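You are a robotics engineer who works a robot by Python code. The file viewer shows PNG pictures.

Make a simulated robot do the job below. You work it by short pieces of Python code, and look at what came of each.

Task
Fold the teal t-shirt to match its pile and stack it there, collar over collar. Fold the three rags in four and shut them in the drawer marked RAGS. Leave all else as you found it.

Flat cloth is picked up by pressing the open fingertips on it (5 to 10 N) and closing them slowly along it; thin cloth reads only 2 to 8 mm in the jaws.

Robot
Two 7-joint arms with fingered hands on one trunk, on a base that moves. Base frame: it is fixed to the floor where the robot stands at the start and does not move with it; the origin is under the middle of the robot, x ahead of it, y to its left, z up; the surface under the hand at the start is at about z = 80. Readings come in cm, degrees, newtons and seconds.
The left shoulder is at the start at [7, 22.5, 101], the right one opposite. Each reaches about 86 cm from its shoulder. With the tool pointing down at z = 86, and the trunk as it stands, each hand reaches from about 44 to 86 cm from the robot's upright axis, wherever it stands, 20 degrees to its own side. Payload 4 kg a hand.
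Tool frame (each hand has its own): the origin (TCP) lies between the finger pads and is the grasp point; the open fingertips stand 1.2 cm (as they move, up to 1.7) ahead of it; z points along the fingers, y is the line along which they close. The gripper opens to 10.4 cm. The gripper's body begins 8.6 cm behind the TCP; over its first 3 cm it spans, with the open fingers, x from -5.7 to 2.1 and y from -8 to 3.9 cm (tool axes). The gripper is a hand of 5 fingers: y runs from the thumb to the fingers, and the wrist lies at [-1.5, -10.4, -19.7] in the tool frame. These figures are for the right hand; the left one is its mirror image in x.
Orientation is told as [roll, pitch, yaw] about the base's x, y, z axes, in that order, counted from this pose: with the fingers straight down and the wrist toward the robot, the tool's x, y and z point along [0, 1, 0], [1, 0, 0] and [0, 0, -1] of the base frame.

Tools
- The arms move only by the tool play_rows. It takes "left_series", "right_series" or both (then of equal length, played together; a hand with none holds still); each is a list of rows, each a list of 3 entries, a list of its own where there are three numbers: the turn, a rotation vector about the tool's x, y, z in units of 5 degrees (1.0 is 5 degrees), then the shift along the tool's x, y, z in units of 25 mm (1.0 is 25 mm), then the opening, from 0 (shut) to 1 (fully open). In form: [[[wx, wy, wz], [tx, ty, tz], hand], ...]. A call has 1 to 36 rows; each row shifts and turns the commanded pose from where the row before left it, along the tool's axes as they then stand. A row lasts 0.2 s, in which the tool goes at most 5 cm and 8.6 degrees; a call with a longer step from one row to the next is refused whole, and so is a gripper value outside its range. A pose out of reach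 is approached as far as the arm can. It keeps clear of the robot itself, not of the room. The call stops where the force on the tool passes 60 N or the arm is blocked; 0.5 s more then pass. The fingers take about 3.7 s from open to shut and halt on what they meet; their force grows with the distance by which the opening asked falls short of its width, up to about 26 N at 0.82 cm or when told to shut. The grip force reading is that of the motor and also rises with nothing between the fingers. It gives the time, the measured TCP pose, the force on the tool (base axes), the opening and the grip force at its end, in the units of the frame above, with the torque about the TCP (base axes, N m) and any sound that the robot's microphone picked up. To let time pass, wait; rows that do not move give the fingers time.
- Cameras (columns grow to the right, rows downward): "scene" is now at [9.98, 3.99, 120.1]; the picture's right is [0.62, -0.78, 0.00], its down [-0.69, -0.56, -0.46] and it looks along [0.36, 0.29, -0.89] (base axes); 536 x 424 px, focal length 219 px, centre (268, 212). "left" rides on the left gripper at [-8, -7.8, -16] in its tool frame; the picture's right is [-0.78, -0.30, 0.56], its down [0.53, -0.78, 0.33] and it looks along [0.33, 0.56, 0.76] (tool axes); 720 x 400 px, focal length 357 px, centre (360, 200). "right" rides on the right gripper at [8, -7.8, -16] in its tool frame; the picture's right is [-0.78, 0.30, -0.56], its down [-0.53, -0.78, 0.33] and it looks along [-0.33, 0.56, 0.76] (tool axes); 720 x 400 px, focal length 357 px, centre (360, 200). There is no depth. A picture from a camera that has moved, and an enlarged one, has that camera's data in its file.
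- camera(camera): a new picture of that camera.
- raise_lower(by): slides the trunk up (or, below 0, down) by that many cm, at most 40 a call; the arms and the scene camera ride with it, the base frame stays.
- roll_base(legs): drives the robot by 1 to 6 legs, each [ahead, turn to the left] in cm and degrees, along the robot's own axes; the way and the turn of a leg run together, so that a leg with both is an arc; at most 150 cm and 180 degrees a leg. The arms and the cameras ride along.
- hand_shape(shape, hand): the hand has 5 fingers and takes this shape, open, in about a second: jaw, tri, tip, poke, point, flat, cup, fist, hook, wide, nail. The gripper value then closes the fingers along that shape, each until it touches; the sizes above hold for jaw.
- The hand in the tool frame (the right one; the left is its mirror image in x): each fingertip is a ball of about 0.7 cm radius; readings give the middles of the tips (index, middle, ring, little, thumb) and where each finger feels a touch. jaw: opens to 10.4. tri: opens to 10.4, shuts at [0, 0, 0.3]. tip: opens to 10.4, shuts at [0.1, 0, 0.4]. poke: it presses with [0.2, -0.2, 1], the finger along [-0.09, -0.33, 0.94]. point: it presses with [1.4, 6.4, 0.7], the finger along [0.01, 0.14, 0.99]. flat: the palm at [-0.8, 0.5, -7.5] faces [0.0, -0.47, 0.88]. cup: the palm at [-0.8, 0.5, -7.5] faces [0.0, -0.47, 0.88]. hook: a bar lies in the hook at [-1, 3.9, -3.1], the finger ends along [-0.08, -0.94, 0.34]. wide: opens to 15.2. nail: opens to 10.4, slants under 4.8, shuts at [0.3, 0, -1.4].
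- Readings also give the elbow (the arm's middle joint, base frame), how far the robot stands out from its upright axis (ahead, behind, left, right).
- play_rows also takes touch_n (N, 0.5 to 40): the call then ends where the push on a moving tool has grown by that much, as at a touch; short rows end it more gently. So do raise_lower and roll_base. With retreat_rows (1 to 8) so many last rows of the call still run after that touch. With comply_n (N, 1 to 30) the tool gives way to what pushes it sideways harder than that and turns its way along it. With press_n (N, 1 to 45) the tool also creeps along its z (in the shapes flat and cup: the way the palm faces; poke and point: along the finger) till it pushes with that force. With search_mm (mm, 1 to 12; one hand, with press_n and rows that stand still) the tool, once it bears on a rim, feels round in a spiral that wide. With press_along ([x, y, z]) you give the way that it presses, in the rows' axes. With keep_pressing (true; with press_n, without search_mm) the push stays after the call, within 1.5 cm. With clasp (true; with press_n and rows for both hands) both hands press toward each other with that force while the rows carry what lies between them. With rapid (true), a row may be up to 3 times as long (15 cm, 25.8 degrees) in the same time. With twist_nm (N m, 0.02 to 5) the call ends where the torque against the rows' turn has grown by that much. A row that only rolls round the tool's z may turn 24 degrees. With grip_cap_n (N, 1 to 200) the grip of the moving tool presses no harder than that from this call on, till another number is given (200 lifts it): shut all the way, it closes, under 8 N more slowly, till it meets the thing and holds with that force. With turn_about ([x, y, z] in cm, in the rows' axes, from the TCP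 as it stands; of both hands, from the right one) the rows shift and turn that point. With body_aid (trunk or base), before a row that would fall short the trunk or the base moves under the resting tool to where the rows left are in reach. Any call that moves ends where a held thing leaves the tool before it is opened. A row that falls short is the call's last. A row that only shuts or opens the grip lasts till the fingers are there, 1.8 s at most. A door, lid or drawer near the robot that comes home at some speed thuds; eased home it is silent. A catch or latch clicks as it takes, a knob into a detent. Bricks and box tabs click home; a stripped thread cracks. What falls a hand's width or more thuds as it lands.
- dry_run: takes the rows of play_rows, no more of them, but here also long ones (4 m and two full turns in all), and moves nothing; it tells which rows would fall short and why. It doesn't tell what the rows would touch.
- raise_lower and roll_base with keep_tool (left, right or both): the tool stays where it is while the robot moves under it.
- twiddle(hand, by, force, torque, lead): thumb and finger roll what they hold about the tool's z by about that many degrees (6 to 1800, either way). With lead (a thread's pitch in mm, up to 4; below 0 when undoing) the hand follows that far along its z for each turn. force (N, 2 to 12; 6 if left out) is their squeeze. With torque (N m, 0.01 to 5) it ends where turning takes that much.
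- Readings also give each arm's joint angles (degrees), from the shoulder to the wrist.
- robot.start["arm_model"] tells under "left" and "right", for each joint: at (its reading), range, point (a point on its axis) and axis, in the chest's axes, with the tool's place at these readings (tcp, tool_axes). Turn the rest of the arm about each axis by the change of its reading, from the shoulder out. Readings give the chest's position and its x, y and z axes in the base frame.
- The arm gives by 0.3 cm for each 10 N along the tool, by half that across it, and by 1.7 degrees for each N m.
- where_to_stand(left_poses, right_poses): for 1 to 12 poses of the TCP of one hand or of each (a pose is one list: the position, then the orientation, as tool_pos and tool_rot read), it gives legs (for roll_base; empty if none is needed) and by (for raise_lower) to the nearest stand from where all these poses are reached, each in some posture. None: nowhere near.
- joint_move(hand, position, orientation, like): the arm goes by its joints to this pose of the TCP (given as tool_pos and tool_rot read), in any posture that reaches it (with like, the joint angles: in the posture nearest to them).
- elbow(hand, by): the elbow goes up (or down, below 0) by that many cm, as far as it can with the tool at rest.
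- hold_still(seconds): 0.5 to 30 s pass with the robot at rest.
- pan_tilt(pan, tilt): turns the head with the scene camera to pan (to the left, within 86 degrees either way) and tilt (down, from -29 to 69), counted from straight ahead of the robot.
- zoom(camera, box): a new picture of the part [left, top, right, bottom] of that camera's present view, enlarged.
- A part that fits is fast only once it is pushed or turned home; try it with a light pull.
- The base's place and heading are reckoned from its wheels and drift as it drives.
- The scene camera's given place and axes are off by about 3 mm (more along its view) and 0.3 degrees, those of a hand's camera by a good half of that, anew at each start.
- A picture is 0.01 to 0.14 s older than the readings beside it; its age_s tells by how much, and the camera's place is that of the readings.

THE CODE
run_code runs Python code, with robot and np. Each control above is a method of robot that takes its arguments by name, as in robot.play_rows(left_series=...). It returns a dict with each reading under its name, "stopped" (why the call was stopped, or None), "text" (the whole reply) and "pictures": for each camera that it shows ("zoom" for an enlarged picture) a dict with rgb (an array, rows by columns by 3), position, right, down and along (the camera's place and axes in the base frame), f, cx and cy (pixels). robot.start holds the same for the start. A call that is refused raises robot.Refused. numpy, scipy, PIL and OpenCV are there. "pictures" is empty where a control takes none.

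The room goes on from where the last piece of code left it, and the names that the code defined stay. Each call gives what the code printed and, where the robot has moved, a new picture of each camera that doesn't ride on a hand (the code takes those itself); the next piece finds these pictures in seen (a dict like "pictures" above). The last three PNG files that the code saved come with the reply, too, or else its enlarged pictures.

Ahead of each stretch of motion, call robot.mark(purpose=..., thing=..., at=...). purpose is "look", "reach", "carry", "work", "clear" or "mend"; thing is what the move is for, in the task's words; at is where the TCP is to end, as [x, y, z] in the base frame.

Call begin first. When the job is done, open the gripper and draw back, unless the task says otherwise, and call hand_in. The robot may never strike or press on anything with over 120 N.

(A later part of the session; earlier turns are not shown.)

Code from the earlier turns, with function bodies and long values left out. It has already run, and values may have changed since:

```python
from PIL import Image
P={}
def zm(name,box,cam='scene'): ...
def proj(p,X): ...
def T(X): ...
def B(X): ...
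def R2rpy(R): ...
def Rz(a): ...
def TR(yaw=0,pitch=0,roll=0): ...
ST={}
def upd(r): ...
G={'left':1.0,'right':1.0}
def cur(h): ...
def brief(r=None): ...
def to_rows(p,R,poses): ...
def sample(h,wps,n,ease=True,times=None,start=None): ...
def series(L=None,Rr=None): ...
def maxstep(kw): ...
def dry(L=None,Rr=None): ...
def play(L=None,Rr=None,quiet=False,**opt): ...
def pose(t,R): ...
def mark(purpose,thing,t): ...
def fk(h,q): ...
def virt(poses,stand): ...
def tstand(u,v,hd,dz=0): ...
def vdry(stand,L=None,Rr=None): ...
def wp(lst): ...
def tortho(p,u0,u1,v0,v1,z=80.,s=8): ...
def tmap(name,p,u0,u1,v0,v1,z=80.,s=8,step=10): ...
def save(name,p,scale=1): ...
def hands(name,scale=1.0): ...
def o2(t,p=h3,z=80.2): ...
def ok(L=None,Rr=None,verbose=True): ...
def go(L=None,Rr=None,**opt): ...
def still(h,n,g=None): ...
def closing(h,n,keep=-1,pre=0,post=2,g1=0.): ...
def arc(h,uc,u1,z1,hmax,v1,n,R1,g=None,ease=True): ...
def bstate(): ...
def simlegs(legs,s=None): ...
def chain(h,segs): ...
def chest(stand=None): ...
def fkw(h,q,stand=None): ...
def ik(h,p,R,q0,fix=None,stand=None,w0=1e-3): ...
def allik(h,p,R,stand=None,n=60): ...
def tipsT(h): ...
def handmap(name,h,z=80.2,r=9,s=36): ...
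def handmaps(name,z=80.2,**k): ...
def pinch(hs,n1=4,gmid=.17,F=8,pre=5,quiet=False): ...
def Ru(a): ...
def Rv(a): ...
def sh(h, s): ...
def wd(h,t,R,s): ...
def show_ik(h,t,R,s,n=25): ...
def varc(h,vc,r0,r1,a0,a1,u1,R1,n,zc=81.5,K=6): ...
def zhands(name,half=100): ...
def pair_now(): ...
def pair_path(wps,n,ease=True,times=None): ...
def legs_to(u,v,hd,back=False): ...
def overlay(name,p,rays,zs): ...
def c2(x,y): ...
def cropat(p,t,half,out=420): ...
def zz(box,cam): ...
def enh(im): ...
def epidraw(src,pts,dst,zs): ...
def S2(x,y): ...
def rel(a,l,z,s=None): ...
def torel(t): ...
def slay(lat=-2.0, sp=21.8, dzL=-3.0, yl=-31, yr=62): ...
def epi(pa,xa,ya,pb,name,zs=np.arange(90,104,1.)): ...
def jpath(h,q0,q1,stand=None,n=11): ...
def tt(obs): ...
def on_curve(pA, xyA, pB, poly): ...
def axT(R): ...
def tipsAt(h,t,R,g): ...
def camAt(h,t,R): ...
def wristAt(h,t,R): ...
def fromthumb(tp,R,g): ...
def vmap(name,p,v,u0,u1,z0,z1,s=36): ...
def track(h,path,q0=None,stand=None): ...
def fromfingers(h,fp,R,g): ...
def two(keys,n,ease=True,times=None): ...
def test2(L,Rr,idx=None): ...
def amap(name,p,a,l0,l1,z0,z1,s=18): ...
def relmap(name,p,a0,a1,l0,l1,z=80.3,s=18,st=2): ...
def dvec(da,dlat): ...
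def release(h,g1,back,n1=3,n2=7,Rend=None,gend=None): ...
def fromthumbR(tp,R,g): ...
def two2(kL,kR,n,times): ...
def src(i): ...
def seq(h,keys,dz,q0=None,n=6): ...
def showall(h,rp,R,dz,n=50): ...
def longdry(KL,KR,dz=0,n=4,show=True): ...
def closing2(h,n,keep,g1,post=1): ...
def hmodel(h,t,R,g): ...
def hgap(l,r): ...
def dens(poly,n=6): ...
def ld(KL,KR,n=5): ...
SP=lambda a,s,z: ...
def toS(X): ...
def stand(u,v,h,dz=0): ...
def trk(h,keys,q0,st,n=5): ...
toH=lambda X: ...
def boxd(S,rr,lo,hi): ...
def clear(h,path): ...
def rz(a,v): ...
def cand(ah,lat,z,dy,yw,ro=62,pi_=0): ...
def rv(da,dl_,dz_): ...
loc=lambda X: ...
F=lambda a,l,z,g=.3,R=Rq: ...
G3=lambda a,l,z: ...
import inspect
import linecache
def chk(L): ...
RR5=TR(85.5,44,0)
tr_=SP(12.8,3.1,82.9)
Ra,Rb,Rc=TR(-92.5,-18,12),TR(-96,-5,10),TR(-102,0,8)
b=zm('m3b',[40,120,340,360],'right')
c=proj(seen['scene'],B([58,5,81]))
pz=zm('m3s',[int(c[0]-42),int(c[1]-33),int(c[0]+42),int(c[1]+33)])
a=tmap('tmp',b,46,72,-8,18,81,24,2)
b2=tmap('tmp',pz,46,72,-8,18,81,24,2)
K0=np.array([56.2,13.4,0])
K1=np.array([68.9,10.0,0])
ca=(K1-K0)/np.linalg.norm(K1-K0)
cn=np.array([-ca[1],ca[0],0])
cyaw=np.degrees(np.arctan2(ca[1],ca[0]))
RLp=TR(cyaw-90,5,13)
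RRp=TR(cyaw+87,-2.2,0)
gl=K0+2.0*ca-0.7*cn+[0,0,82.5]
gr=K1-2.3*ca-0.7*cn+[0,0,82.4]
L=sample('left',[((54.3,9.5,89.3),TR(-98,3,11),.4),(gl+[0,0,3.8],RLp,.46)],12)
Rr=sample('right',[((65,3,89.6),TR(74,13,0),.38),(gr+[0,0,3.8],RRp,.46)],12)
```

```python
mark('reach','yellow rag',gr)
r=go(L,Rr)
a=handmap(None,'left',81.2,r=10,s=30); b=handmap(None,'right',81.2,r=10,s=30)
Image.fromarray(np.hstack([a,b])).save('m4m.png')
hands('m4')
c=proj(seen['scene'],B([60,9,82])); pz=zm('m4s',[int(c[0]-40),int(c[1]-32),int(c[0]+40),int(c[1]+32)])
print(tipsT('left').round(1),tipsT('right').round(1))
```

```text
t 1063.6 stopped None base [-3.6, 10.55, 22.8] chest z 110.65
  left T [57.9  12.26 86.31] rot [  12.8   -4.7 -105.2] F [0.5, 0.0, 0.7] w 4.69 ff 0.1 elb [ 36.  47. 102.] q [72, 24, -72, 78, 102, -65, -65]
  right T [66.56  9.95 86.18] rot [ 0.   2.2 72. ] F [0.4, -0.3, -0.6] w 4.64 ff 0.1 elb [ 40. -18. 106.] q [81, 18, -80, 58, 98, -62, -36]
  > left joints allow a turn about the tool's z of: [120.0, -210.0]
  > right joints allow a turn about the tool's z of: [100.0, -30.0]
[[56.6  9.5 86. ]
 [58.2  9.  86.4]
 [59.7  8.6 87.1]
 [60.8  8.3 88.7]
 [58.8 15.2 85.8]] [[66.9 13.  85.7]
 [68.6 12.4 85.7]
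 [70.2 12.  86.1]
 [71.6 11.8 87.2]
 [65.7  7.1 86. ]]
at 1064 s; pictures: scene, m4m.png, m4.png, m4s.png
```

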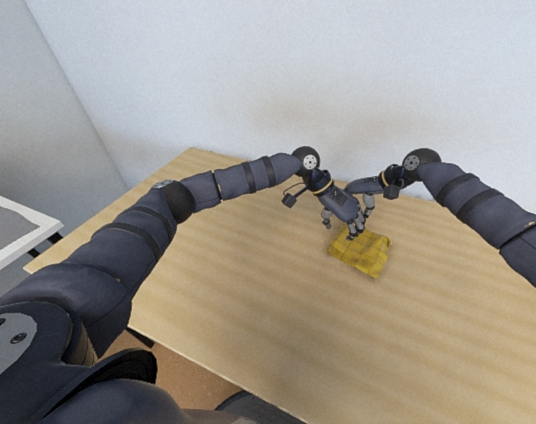

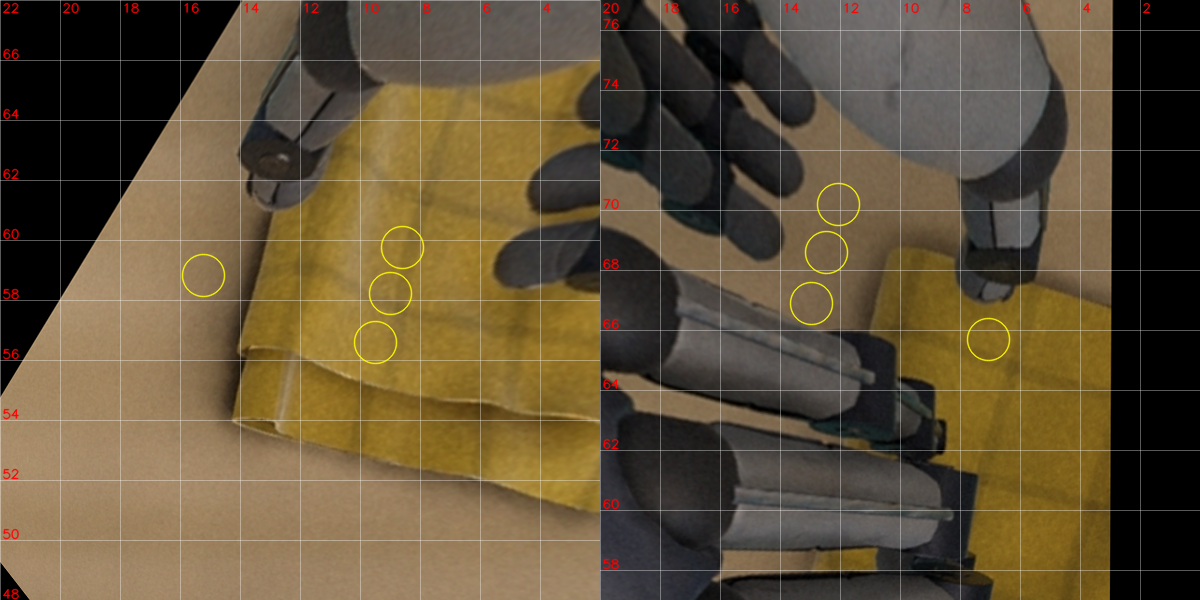

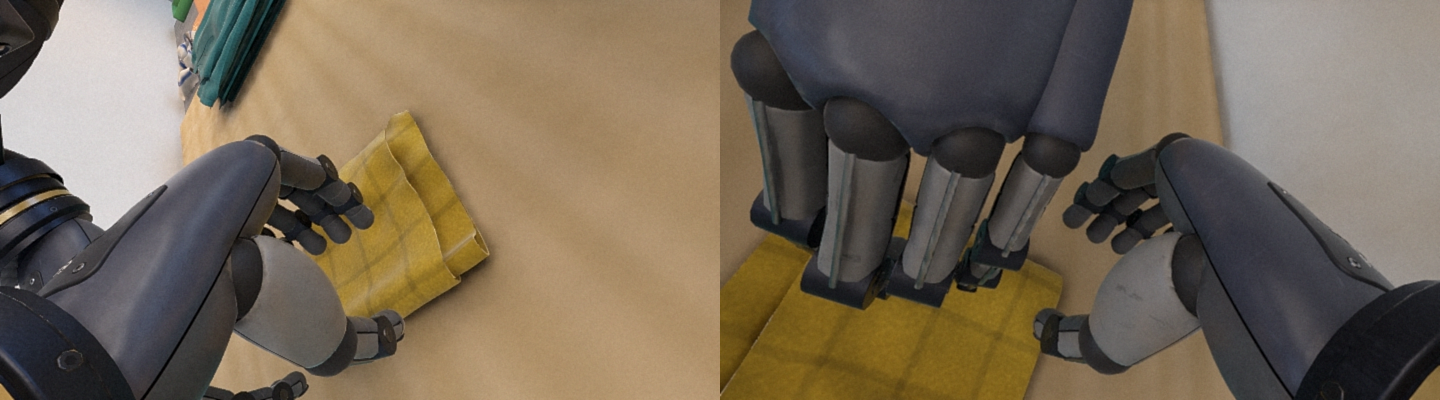

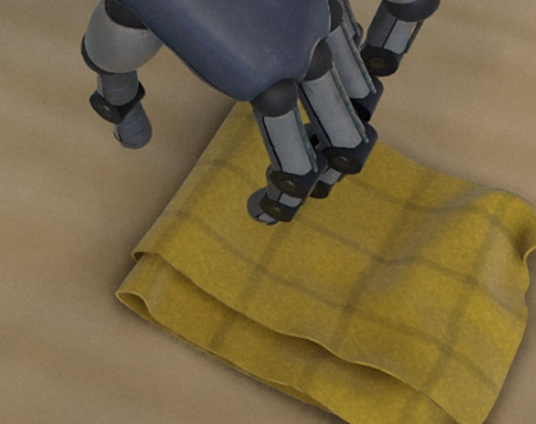

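```python
gl=np.array([58.15,12.5,82.5]); gr=np.array([66.55,10.25,82.4])
L=sample('left',[(gl,RLp,.46)],5); Rr=sample('right',[(gr,RRp,.46)],5)
r=go(L,Rr,quiet=True)
r=play(still('left',5),still('right',5),press_n=7,keep_pressing=True,quiet=True)
print(tipsT('left').round(1),tipsT('right').round(1))
r=play(closing2('left',5,0.7,.27),closing2('right',5,-0.7,.27),press_n=6,keep_pressing=True)
print(tipsT('left').round(1),tipsT('right').round(1))
a=zz([250,150,500,380],'left'); b=zz([230,150,480,380],'right')
Image.fromarray(np.hstack([a['rgb'],b['rgb']])).save('m5.png')
c=proj(seen['scene'],B([60,9,82])); pz=zm('m5s',[int(c[0]-34),int(c[1]-27),int(c[0]+34),int(c[1]+27)])
```

```text
[[57.   9.5 81.2]
 [58.7  9.  81.7]
 [60.2  8.6 82.4]
 [61.3  8.4 83.9]
 [59.3 15.2 81.1]] [[66.9 13.2 80.8]
 [68.5 12.7 80.8]
 [70.1 12.3 81.2]
 [71.6 12.1 82.3]
 [65.6  7.3 81. ]]
t 1068.2 stopped stopped in row 6 (right hand): the held thing left the tool; the commanded pose is now the measured one base [-3.6, 10.55, 22.8] chest z 110.48
  left T [58.28 11.69 81.41] rot [  13.1   -5.2 -105.1] F [-1.1, 0.4, 2.3] w 2.1 ff 6.0 elb [ 36.  46. 100.] q [69, 23, -74, 75, 102, -61, -70]
  right T [66.39  9.81 81.35] rot [-0.1  2.1 72. ] F [0.4, 1.1, 2.6] w 2.74 ff 0.0 elb [ 40. -18. 103.] q [76, 17, -79, 56, 96, -59, -39]
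  > left joints allow a turn about the tool's z of: [110.0, -160.0]
  > right joints allow a turn about the tool's z of: [100.0, -30.0]
  > stopped in row 6 (right hand): the held thing left the tool; the commanded pose is now the measured one
[[57.5 10.3 81.1]
 [59.   9.8 81.4]
 [60.6  9.7 82.1]
 [61.7  9.3 83.7]
 [58.5 12.9 81.1]] [[66.4 12.  80.9]
 [68.2 11.5 80.8]
 [69.7 11.  81.3]
 [71.2 10.8 82.5]
 [65.6  7.5 81.1]]
at 1069 s; pictures: scene, m5.png, m5s.png
```

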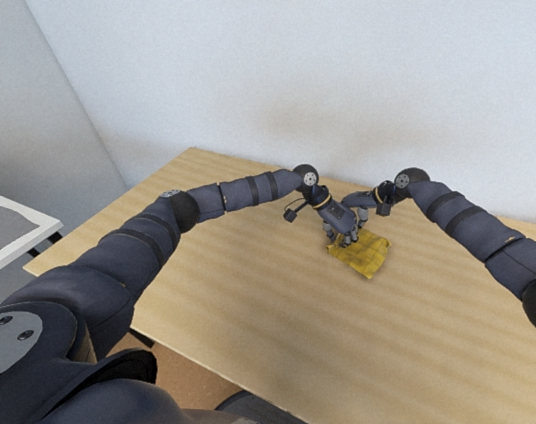

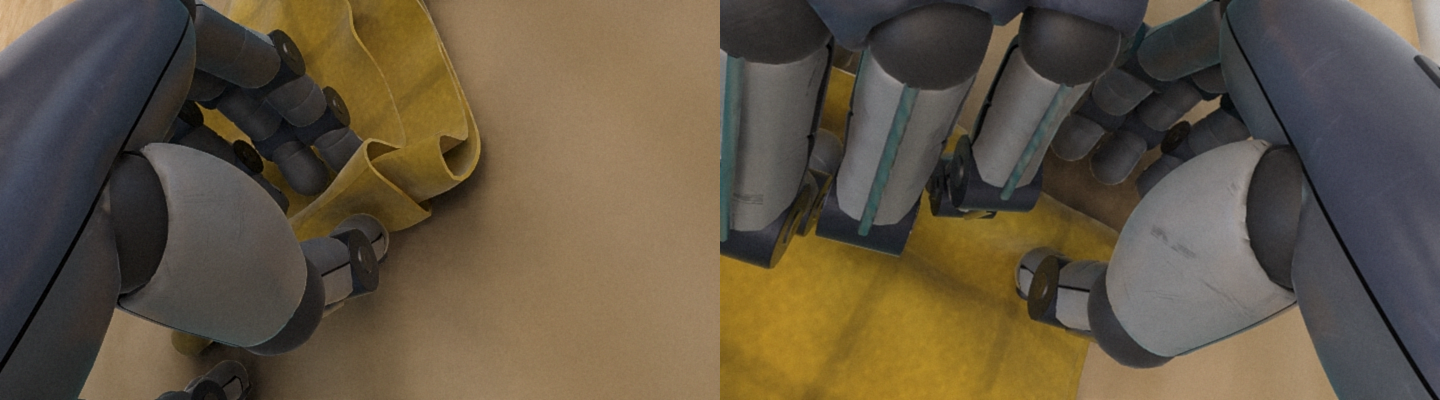

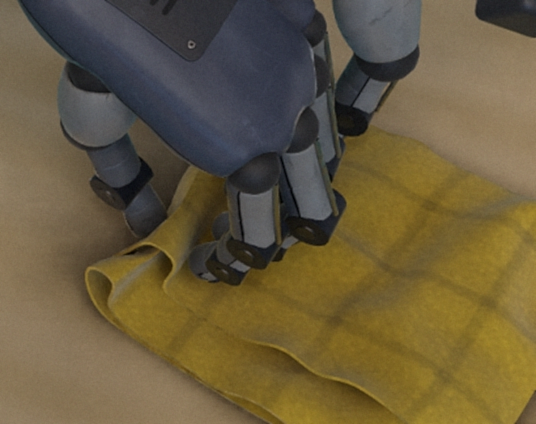

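```python
G['left']=ST['left_gripper_width']/10.4; G['right']=ST['right_gripper_width']/10.4
print(G)
r=play(closing2('left',5,0.2,0,post=2),closing2('right',5,-0.25,0,post=2),press_n=5)
print(ST['left_gripper_width'],ST['right_gripper_width'],np.round(ST['left_fingertips'],2)[[0,1,4]],np.round(ST['right_fingertips'],2)[[0,1,4]])
pl=T(cur('left')[0]); pr=T(cur('right')[0]); print(pl,pr,np.linalg.norm(pl-pr))
a=zz([300,180,500,340],'left'); b=zz([260,170,460,330],'right')
Image.fromarray(np.hstack([a['rgb'],b['rgb']])).save('m6.png')
c=proj(seen['scene'],B([60,9,82])); pz=zm('m6s',[int(c[0]-34),int(c[1]-27),int(c[0]+34),int(c[1]+27)])
```

```text
{'left': 0.20192307692307693, 'right': 0.26346153846153847}
t 1071.6 stopped None base [-3.6, 10.55, 22.8] chest z 110.49
  left T [58.34 11.43 81.49] rot [  13.3   -5.2 -105. ] F [0.0, 2.0, 6.8] w 0.75 ff 17.0 elb [ 36.  45. 100.] q [68, 23, -74, 74, 101, -61, -70]
  right T [66.21  9.47 81.2 ] rot [-0.1  1.7 71.9] F [2.1, 1.6, 5.4] w 0.72 ff 17.8 elb [ 40. -19. 103.] q [76, 18, -79, 57, 96, -59, -39]
  > left_mean force: [-0.74, 1.46, 5.65]
  > right_mean force: [1.51, 1.42, 5.24]
  > right_touch: [[1.06, 1.14, 1.19], -, -, -, -]
  > left joints allow a turn about the tool's z of: [110.0, -220.0]
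  > right joints allow a turn about the tool's z of: [100.0, -30.0]
0.75 0.72 [[-0.64  1.03  0.32]
 [ 1.08  0.95  0.24]
 [ 0.12 -0.5   0.07]] [[ 0.74  1.12  0.43]
 [-1.1   1.07  0.26]
 [ 0.01 -0.19 -0.03]]
[58.34 11.43 81.49] [66.21  9.47 81.2 ] 8.11954432218953
at 1072 s; pictures: scene, m6.png, m6s.png
```

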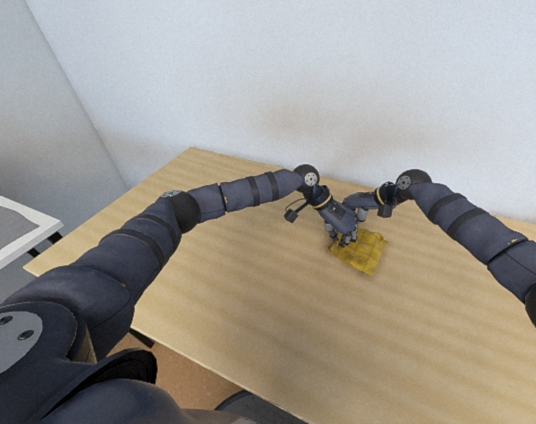

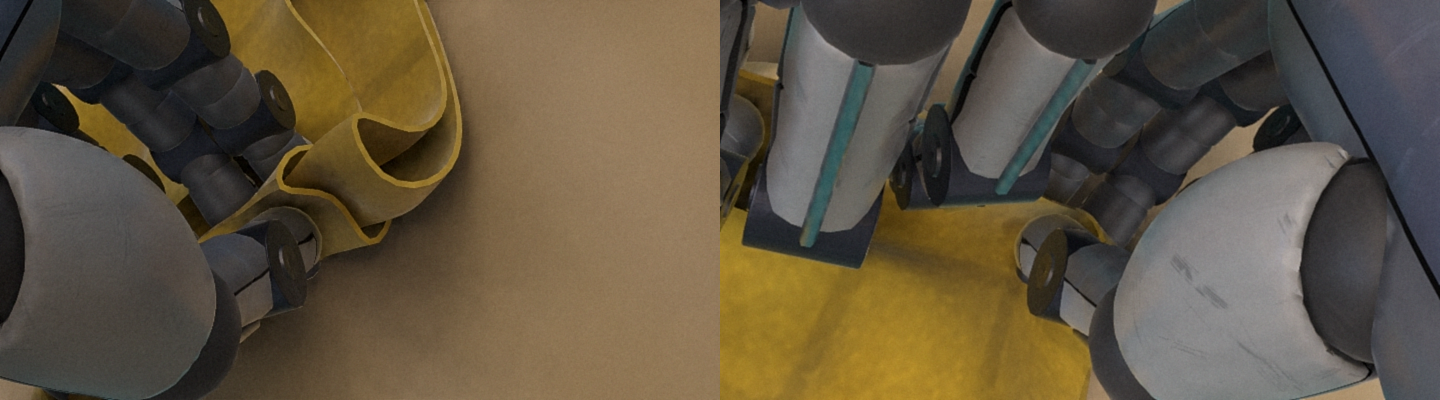

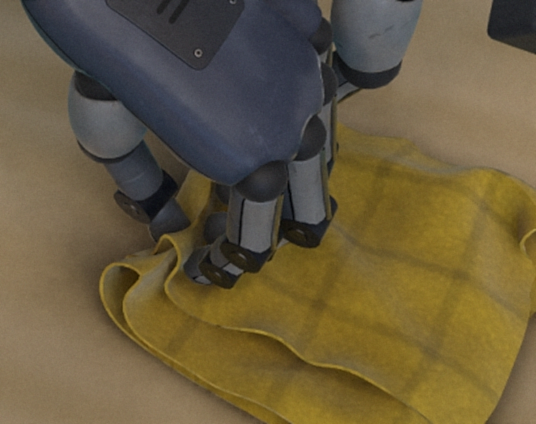

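```python
mark('carry','yellow rag',(12.5,-58,69.7))
d=np.array([0,0,4.5])-0.8*cn
L=sample('left',[(pl+d,TR(-105,3,13),0)],6); Rr=sample('right',[(pr+d+[0,0,.3]+.15*ca,TR(72,-2,0),0)],6)
r=go(L,Rr)
a=zz([250,100,560,400],'left'); b=zz([150,150,480,400],'right')
Image.fromarray(np.hstack([a['rgb'],b['rgb']])).save('m7.png')
c=proj(seen['scene'],B([60,8,82])); pz=zm('m7s',[int(c[0]-36),int(c[1]-30),int(c[0]+44),int(c[1]+34)])
zm('m7a',[370,180,530,330],'left')
```

```text
t 1073.6 stopped None base [-3.6, 10.55, 22.8] chest z 110.48
  left T [58.19 10.71 85.62] rot [  12.9   -3.  -104.9] F [1.4, 1.6, -2.0] w 0.62 ff 17.1 elb [ 37.  45. 102.] q [73, 22, -73, 77, 100, -64, -64]
  right T [66.22  8.54 85.58] rot [ 0.   2.1 72. ] F [-1.1, 0.7, 0.1] w 0.38 ff 18.0 elb [ 40. -20. 105.] q [79, 20, -78, 60, 96, -63, -36]
  > left joints allow a turn about the tool's z of: [100.0, -210.0]
  > right joints allow a turn about the tool's z of: [90.0, -30.0]
at 1074 s; pictures: scene, m7.png, m7s.png, m7a.png
```

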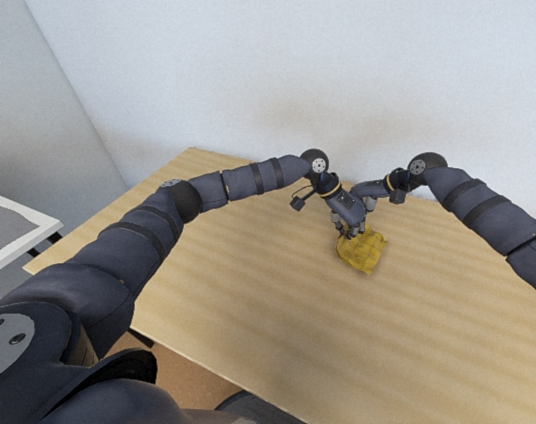

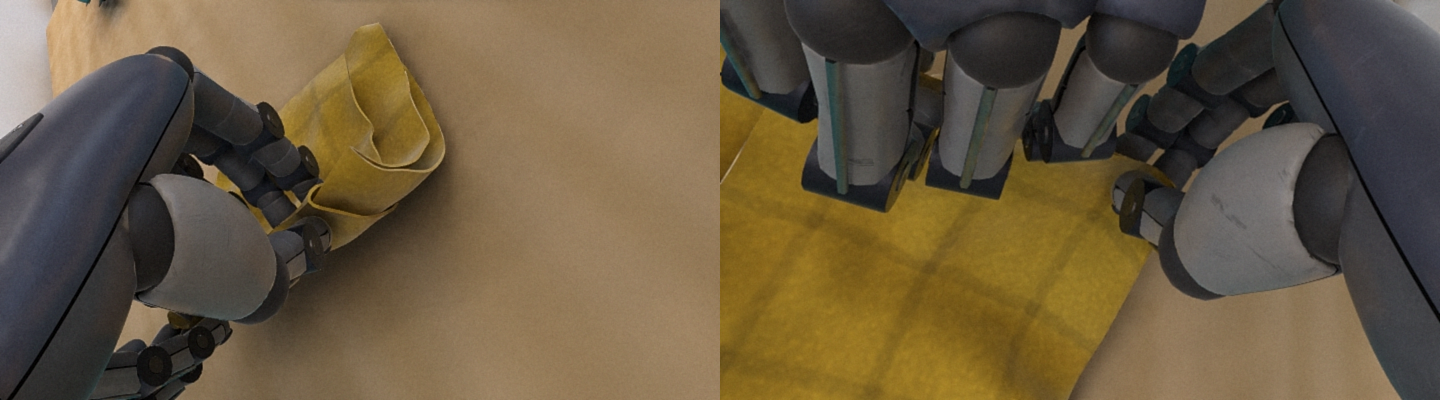

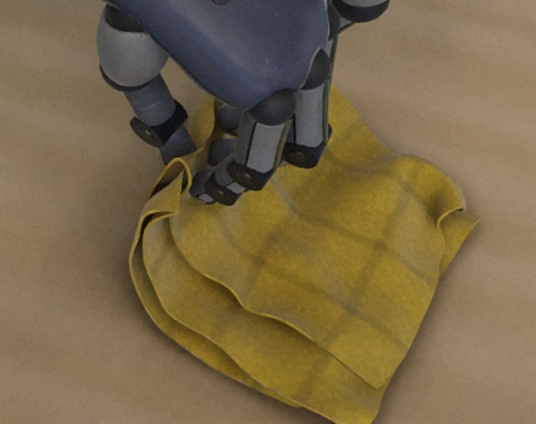

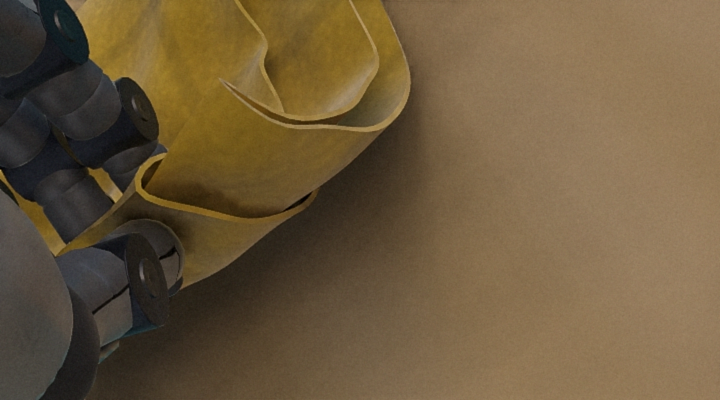

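```python
pl=T(cur('left')[0]); pr=T(cur('right')[0])
ds=[-4*cn+[0,0,5],-8*cn-1.5*ca+[0,0,10.5],-9.5*cn-4*ca+[0,0,14.8]]
L=sample('left',[(pl+d,R,0) for d,R in zip(ds,[TR(-105,1,13),TR(-104,-2,13),TR(-103,-4,13)])],13)
Rr=sample('right',[(pr+d,R,0) for d,R in zip(ds,[TR(72,0,0),TR(73,3,0),TR(73,5,0)])],13)
print(test2(L,Rr))
r=go(L,Rr)
hands('m8')
c=proj(seen['scene'],B([54,1,93])); pz=zm('m8s',[int(c[0]-50),int(c[1]-45),int(c[0]+50),int(c[1]+45)])
zm('m8a',[320,170,560,370],'left')
```

```text
left [[78, 18, -74, 78, 99, -66, -57], [83, 14, -74, 79, 98, -68, -49], [88, 12, -74, 82, 97, -71, -41], [91, 12, -74, 85, 98, -73, -36]] elb z [104, 106, 109, 111] maxerr 0.0
right [[81, 26, -75, 66, 98, -66, -35], [83, 32, -73, 72, 101, -68, -35], [85, 38, -70, 80, 104, -71, -32], [86, 40, -69, 84, 105, -71, -29]] elb z [106, 107, 108, 109] maxerr 0.0
True
t 1076.7 stopped None base [-3.6, 10.55, 22.8] chest z 110.35
  left T [ 51.82   2.49 100.4 ] rot [  12.9    3.9 -103.2] F [1.7, 0.0, -2.3] w 0.62 ff 17.0 elb [ 40.  40. 112.] q [92, 12, -74, 85, 98, -72, -37]
  right T [ 59.92   0.4  100.4 ] rot [-0.1 -5.  73.1] F [-0.4, 2.0, 0.4] w 0.38 ff 17.8 elb [ 35. -31. 110.] q [87, 41, -70, 84, 106, -71, -30]
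  > left joints allow a turn about the tool's z of: [90.0, -180.0]
  > right joints allow a turn about the tool's z of: [90.0, -80.0]
at 1077 s; pictures: scene, m8.png, m8s.png, m8a.png
```

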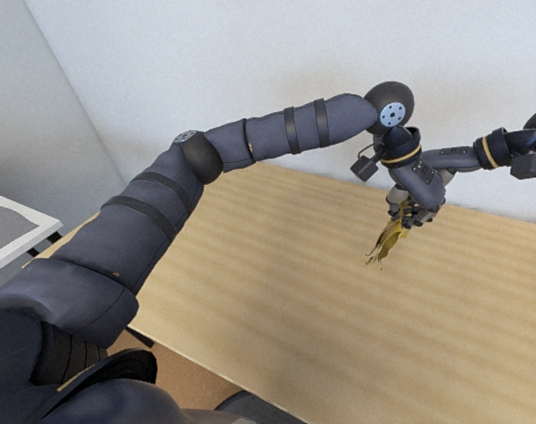

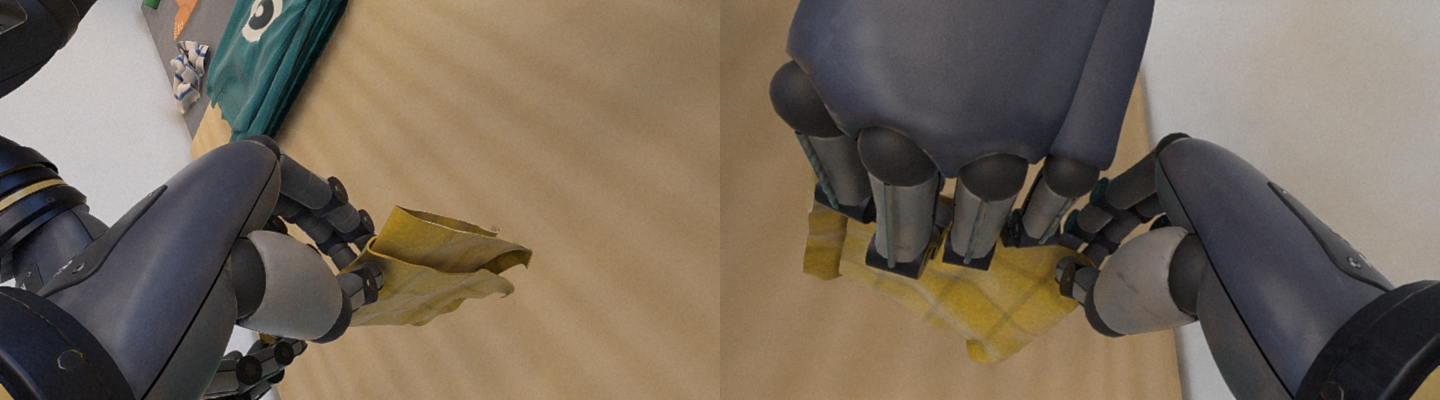

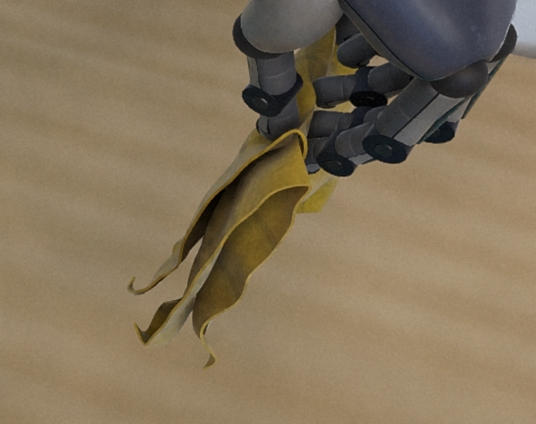

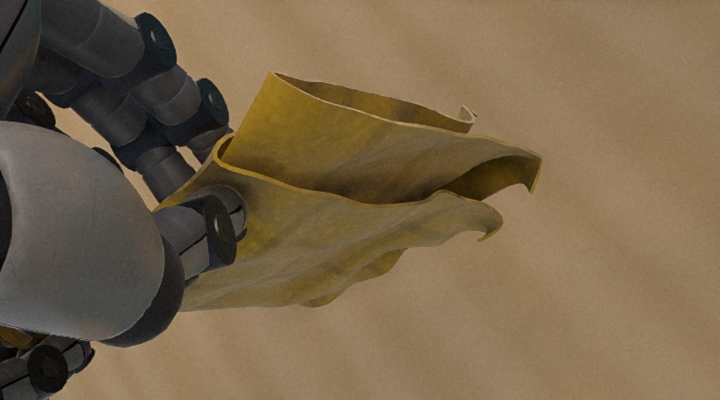

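```python
print(ST.get('stands out'), robot.start['stands out']); print(bstate())
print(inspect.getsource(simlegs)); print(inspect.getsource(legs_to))
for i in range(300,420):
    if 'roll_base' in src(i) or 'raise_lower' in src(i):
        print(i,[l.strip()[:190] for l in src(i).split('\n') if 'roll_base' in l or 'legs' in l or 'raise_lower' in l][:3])
for legs in ([[-10,-32],[0,-47]],[[-10,-32],[0,-47],[10,0]]):
    S=simlegs(legs); print(legs,S)
    for dz in (0,-4):
        st=stand(S[0],S[1],S[2],dz); print(' dz',dz)
        trk('left',[((0,-49.5,92),TR(-180,5,13)),((1,-49.5,84),TR(-180,10,13)),((13.5,-49.5,70),TR(-180,-26,11)),((10,-49.5,85),TR(-180,-10,13))],ST['left_joint angles'],st)
        trk('right',[((0,-57.8,92),TR(-2,-5,0)),((1,-57.8,84),TR(-2,-14,0)),((13.5,-57.8,70),TR(-2,5,0)),((10,-57.8,85),TR(-2,0,0))],ST['right_joint angles'],st)
```

```text
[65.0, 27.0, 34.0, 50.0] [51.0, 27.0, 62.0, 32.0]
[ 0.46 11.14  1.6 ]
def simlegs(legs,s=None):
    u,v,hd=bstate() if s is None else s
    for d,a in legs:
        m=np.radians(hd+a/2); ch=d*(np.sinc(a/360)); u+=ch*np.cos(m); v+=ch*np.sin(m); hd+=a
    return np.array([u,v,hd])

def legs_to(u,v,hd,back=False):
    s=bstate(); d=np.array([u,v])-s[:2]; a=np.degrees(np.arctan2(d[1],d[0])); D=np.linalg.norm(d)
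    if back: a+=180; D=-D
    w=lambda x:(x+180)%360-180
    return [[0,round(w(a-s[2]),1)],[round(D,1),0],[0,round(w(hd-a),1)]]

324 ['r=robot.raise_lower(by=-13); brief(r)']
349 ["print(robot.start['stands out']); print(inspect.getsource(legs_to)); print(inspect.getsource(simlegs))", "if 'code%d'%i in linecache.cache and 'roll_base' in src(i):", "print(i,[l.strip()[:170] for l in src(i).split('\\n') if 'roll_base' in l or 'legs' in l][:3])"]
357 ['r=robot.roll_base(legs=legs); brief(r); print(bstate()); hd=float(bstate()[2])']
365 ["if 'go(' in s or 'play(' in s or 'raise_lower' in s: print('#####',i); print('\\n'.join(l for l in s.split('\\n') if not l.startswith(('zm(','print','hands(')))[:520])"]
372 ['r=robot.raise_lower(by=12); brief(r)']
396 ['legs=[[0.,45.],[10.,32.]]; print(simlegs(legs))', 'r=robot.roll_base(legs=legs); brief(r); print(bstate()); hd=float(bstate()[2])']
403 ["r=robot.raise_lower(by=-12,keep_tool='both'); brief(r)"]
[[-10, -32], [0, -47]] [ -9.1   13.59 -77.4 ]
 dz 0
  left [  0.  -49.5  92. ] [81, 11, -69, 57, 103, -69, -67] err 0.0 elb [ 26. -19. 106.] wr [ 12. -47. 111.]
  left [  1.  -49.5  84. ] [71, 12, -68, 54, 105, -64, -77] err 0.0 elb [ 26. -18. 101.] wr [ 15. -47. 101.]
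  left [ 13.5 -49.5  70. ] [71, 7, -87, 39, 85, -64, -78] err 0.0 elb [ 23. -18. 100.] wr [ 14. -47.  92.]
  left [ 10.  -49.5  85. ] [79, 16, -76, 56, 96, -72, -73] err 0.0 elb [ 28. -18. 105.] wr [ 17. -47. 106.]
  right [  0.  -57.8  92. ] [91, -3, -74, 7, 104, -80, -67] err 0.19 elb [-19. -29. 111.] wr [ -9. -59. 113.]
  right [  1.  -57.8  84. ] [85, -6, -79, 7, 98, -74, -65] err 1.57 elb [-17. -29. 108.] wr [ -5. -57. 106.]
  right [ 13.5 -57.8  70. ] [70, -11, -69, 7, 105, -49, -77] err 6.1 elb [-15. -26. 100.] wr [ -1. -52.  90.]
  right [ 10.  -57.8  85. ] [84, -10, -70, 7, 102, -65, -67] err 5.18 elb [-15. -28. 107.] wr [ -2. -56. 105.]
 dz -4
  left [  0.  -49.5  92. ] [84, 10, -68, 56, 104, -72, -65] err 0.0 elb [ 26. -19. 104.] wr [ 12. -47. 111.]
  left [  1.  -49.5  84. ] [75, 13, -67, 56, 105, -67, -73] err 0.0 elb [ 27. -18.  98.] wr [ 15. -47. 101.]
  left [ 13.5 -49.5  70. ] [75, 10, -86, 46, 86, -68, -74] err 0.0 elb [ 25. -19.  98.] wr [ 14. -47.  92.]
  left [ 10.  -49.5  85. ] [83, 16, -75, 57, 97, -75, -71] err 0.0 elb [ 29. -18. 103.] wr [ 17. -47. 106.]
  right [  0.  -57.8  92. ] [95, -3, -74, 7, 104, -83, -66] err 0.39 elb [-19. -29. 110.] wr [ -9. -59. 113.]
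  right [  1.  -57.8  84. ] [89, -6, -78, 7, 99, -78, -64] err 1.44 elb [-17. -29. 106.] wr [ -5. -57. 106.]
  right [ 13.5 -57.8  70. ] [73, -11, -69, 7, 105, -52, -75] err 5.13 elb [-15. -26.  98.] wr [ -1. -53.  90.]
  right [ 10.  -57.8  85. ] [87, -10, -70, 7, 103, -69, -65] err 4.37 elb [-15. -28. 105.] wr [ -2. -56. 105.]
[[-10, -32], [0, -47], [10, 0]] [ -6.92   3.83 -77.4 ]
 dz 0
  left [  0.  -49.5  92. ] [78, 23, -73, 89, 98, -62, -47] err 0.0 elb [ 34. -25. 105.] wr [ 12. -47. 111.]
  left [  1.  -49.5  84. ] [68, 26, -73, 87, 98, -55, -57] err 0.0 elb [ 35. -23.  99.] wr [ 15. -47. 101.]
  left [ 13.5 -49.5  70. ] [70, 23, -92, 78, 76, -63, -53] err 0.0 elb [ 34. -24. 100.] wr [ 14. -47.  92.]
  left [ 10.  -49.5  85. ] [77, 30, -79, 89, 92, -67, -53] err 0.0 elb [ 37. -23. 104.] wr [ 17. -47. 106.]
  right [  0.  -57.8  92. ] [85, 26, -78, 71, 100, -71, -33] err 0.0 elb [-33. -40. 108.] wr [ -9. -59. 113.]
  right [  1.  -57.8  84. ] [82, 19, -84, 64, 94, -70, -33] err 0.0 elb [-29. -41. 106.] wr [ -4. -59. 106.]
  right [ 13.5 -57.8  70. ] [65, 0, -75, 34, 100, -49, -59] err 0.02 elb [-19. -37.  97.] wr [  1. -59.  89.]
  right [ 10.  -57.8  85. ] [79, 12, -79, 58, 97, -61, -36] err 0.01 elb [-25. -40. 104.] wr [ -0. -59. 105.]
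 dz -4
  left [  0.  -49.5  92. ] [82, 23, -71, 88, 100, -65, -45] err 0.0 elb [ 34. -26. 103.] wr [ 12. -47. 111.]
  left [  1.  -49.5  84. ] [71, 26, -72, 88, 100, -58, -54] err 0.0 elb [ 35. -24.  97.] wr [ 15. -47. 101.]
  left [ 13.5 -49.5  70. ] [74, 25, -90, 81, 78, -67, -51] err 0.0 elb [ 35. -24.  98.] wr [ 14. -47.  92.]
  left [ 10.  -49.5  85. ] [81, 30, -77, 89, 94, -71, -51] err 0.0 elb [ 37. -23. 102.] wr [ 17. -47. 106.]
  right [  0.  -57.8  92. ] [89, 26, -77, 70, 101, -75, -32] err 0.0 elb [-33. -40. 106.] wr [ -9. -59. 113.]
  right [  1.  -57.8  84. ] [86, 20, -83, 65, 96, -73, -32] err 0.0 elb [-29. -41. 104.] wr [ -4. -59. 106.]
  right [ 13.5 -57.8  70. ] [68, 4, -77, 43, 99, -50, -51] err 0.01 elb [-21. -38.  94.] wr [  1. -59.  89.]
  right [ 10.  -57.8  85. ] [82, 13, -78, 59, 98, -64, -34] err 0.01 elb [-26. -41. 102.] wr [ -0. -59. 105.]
at 1077 s; pictures: none, as the robot has not moved
```

```python
legs=[[-11.,-32.],[0.,-43.],[12.,0.]]; S=simlegs(legs); print(S)
st=stand(S[0],S[1],S[2],0)
ql=trk('left',[((0,-49.5,92),TR(-180,5,13)),((1,-49.5,84),TR(-180,10,13)),((13.5,-49.5,70),TR(-180,-26,11)),((10,-49.5,85),TR(-180,-10,13))],ST['left_joint angles'],st)
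qr=trk('right',[((0,-57.8,92),TR(-2,-5,0)),((1,-57.8,84),TR(-2,-14,0)),((13.5,-57.8,70),TR(-2,5,0)),((10,-57.8,85),TR(-2,0,0)),((-20,-48,86),TR(-5,25,0)),((-22,-45,69),TR(0,42,0)),((-5,-45,69),TR(0,42,0)),((15,-45,69),TR(0,42,0))],ST['right_joint angles'],st)
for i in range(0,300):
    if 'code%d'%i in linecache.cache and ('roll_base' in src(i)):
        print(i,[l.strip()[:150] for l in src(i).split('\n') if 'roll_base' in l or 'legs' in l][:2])
```

```text
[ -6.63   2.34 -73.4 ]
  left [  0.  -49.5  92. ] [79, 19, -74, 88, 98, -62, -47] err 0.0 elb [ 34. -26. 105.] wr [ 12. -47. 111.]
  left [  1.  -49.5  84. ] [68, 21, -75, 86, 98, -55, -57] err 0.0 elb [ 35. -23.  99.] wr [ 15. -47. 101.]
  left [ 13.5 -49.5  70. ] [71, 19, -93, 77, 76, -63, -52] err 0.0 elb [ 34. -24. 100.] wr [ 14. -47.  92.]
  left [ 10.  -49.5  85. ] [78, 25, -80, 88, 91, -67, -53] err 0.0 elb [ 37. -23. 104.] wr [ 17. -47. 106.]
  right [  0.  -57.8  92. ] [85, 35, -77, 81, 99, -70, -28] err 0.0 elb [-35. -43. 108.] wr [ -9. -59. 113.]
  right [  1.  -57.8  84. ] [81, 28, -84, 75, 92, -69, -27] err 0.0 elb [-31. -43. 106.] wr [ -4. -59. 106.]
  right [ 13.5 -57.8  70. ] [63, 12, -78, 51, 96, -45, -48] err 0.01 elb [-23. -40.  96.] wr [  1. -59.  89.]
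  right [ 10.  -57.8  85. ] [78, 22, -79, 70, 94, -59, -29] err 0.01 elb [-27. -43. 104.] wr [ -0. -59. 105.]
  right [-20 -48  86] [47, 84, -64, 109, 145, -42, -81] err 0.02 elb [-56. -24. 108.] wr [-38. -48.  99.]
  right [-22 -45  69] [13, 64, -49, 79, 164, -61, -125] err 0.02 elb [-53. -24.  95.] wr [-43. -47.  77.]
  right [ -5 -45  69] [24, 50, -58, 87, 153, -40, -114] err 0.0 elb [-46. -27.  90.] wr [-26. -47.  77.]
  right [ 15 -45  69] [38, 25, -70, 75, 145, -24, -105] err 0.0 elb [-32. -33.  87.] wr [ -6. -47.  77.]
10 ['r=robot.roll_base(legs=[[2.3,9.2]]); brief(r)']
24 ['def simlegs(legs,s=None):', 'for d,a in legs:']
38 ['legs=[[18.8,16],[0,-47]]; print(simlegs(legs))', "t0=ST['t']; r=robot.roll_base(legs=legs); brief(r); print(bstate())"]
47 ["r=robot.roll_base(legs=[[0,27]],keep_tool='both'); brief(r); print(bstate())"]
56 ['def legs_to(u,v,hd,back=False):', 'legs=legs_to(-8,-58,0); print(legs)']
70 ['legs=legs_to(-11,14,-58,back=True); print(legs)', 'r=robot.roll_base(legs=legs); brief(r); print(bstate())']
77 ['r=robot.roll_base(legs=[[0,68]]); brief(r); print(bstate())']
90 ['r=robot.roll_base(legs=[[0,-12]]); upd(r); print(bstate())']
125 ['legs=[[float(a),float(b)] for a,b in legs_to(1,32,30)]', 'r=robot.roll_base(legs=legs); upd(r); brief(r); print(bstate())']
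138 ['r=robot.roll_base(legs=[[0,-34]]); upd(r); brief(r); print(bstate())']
at 1077 s; pictures: none, as the robot has not moved
```

```python
mark('carry','yellow rag',(13,-57.8,69.7))
r=robot.roll_base(legs=legs); brief(r); print(bstate()); hd=float(bstate()[2])
p=robot.camera(camera='scene')['pictures']['scene']; P['e1']=p
Image.fromarray(p['rgb']).resize((1072,848),Image.LANCZOS).save('e1.png')
hands('e1h')
```

```text
t 1082.8 stopped None base [-7.38, 0.11, -54.0] chest z 110.35
  left T [ -3.41 -49.19 100.43] rot [  12.9    4.  -179.8] F [0.5, -0.8, -1.8] w 0.62 ff 16.7 elb [ 30. -29. 112.] q [92, 12, -74, 85, 98, -72, -36]
  right T [ -3.58 -57.49 100.45] rot [-0.1 -5.  -3.4] F [-0.3, -0.3, 0.3] w 0.37 ff 18.0 elb [-40. -41. 110.] q [87, 41, -70, 84, 106, -71, -30]
[ -6.84   2.77 -75.2 ]
at 1084 s; pictures: scene, e1.png, e1h.png
```

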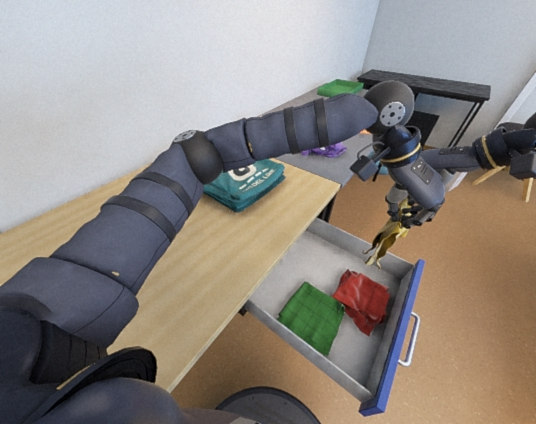

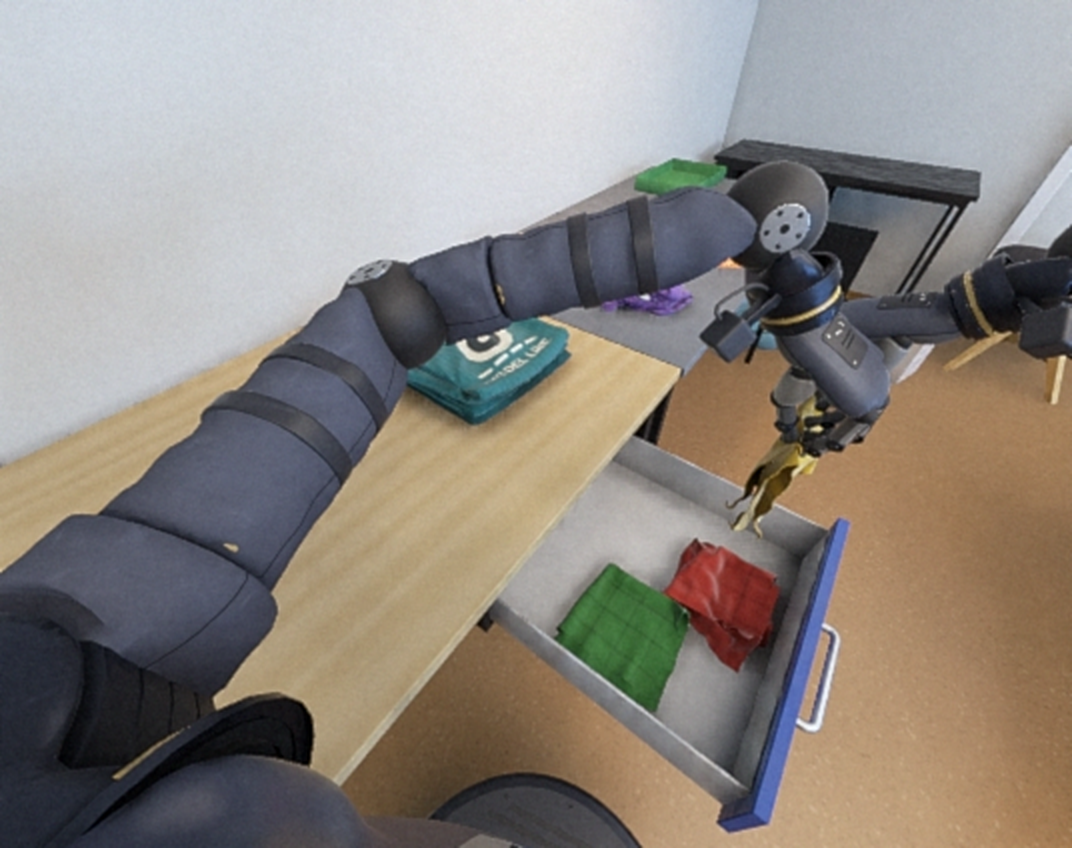

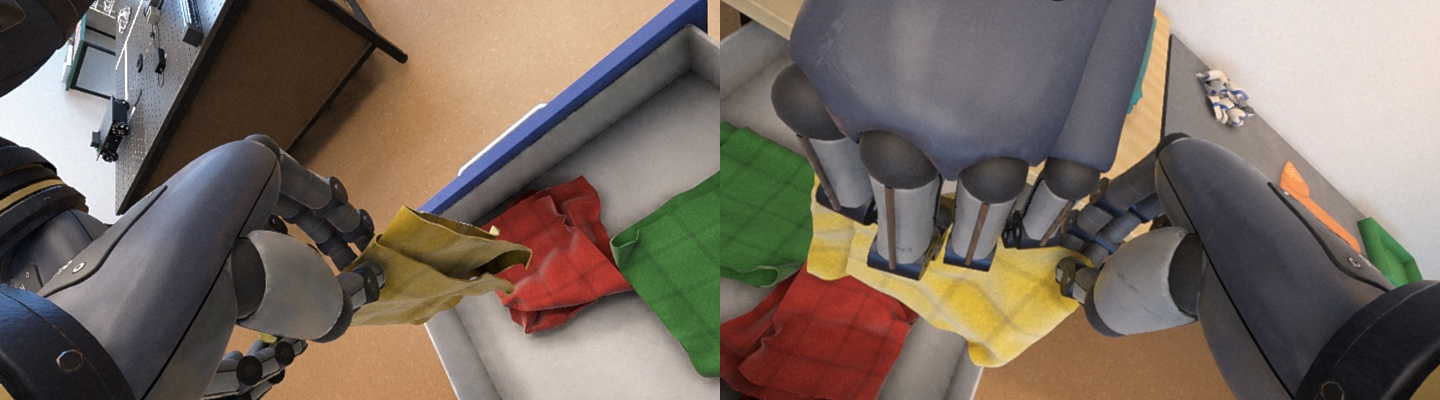

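```python
pz=zm('e1s',[235,205,435,420])
a=tmap('tmp',pz,-24,30,-72,-20,67.2,14,2); b=tmap('tmp',pz,-24,30,-72,-20,76,14,2)
Image.fromarray(np.hstack([a,b])).save('e1m.png')
zr=zm('e1r',[322,262,402,342]); Image.fromarray(zr['rgb']).resize((1072,848),Image.LANCZOS).save('e1r.png')
zl=zm('e1l',[450,160,690,350],'left')
```

```text
at 1085 s; pictures: e1m.png, e1r.png, e1l.png
```

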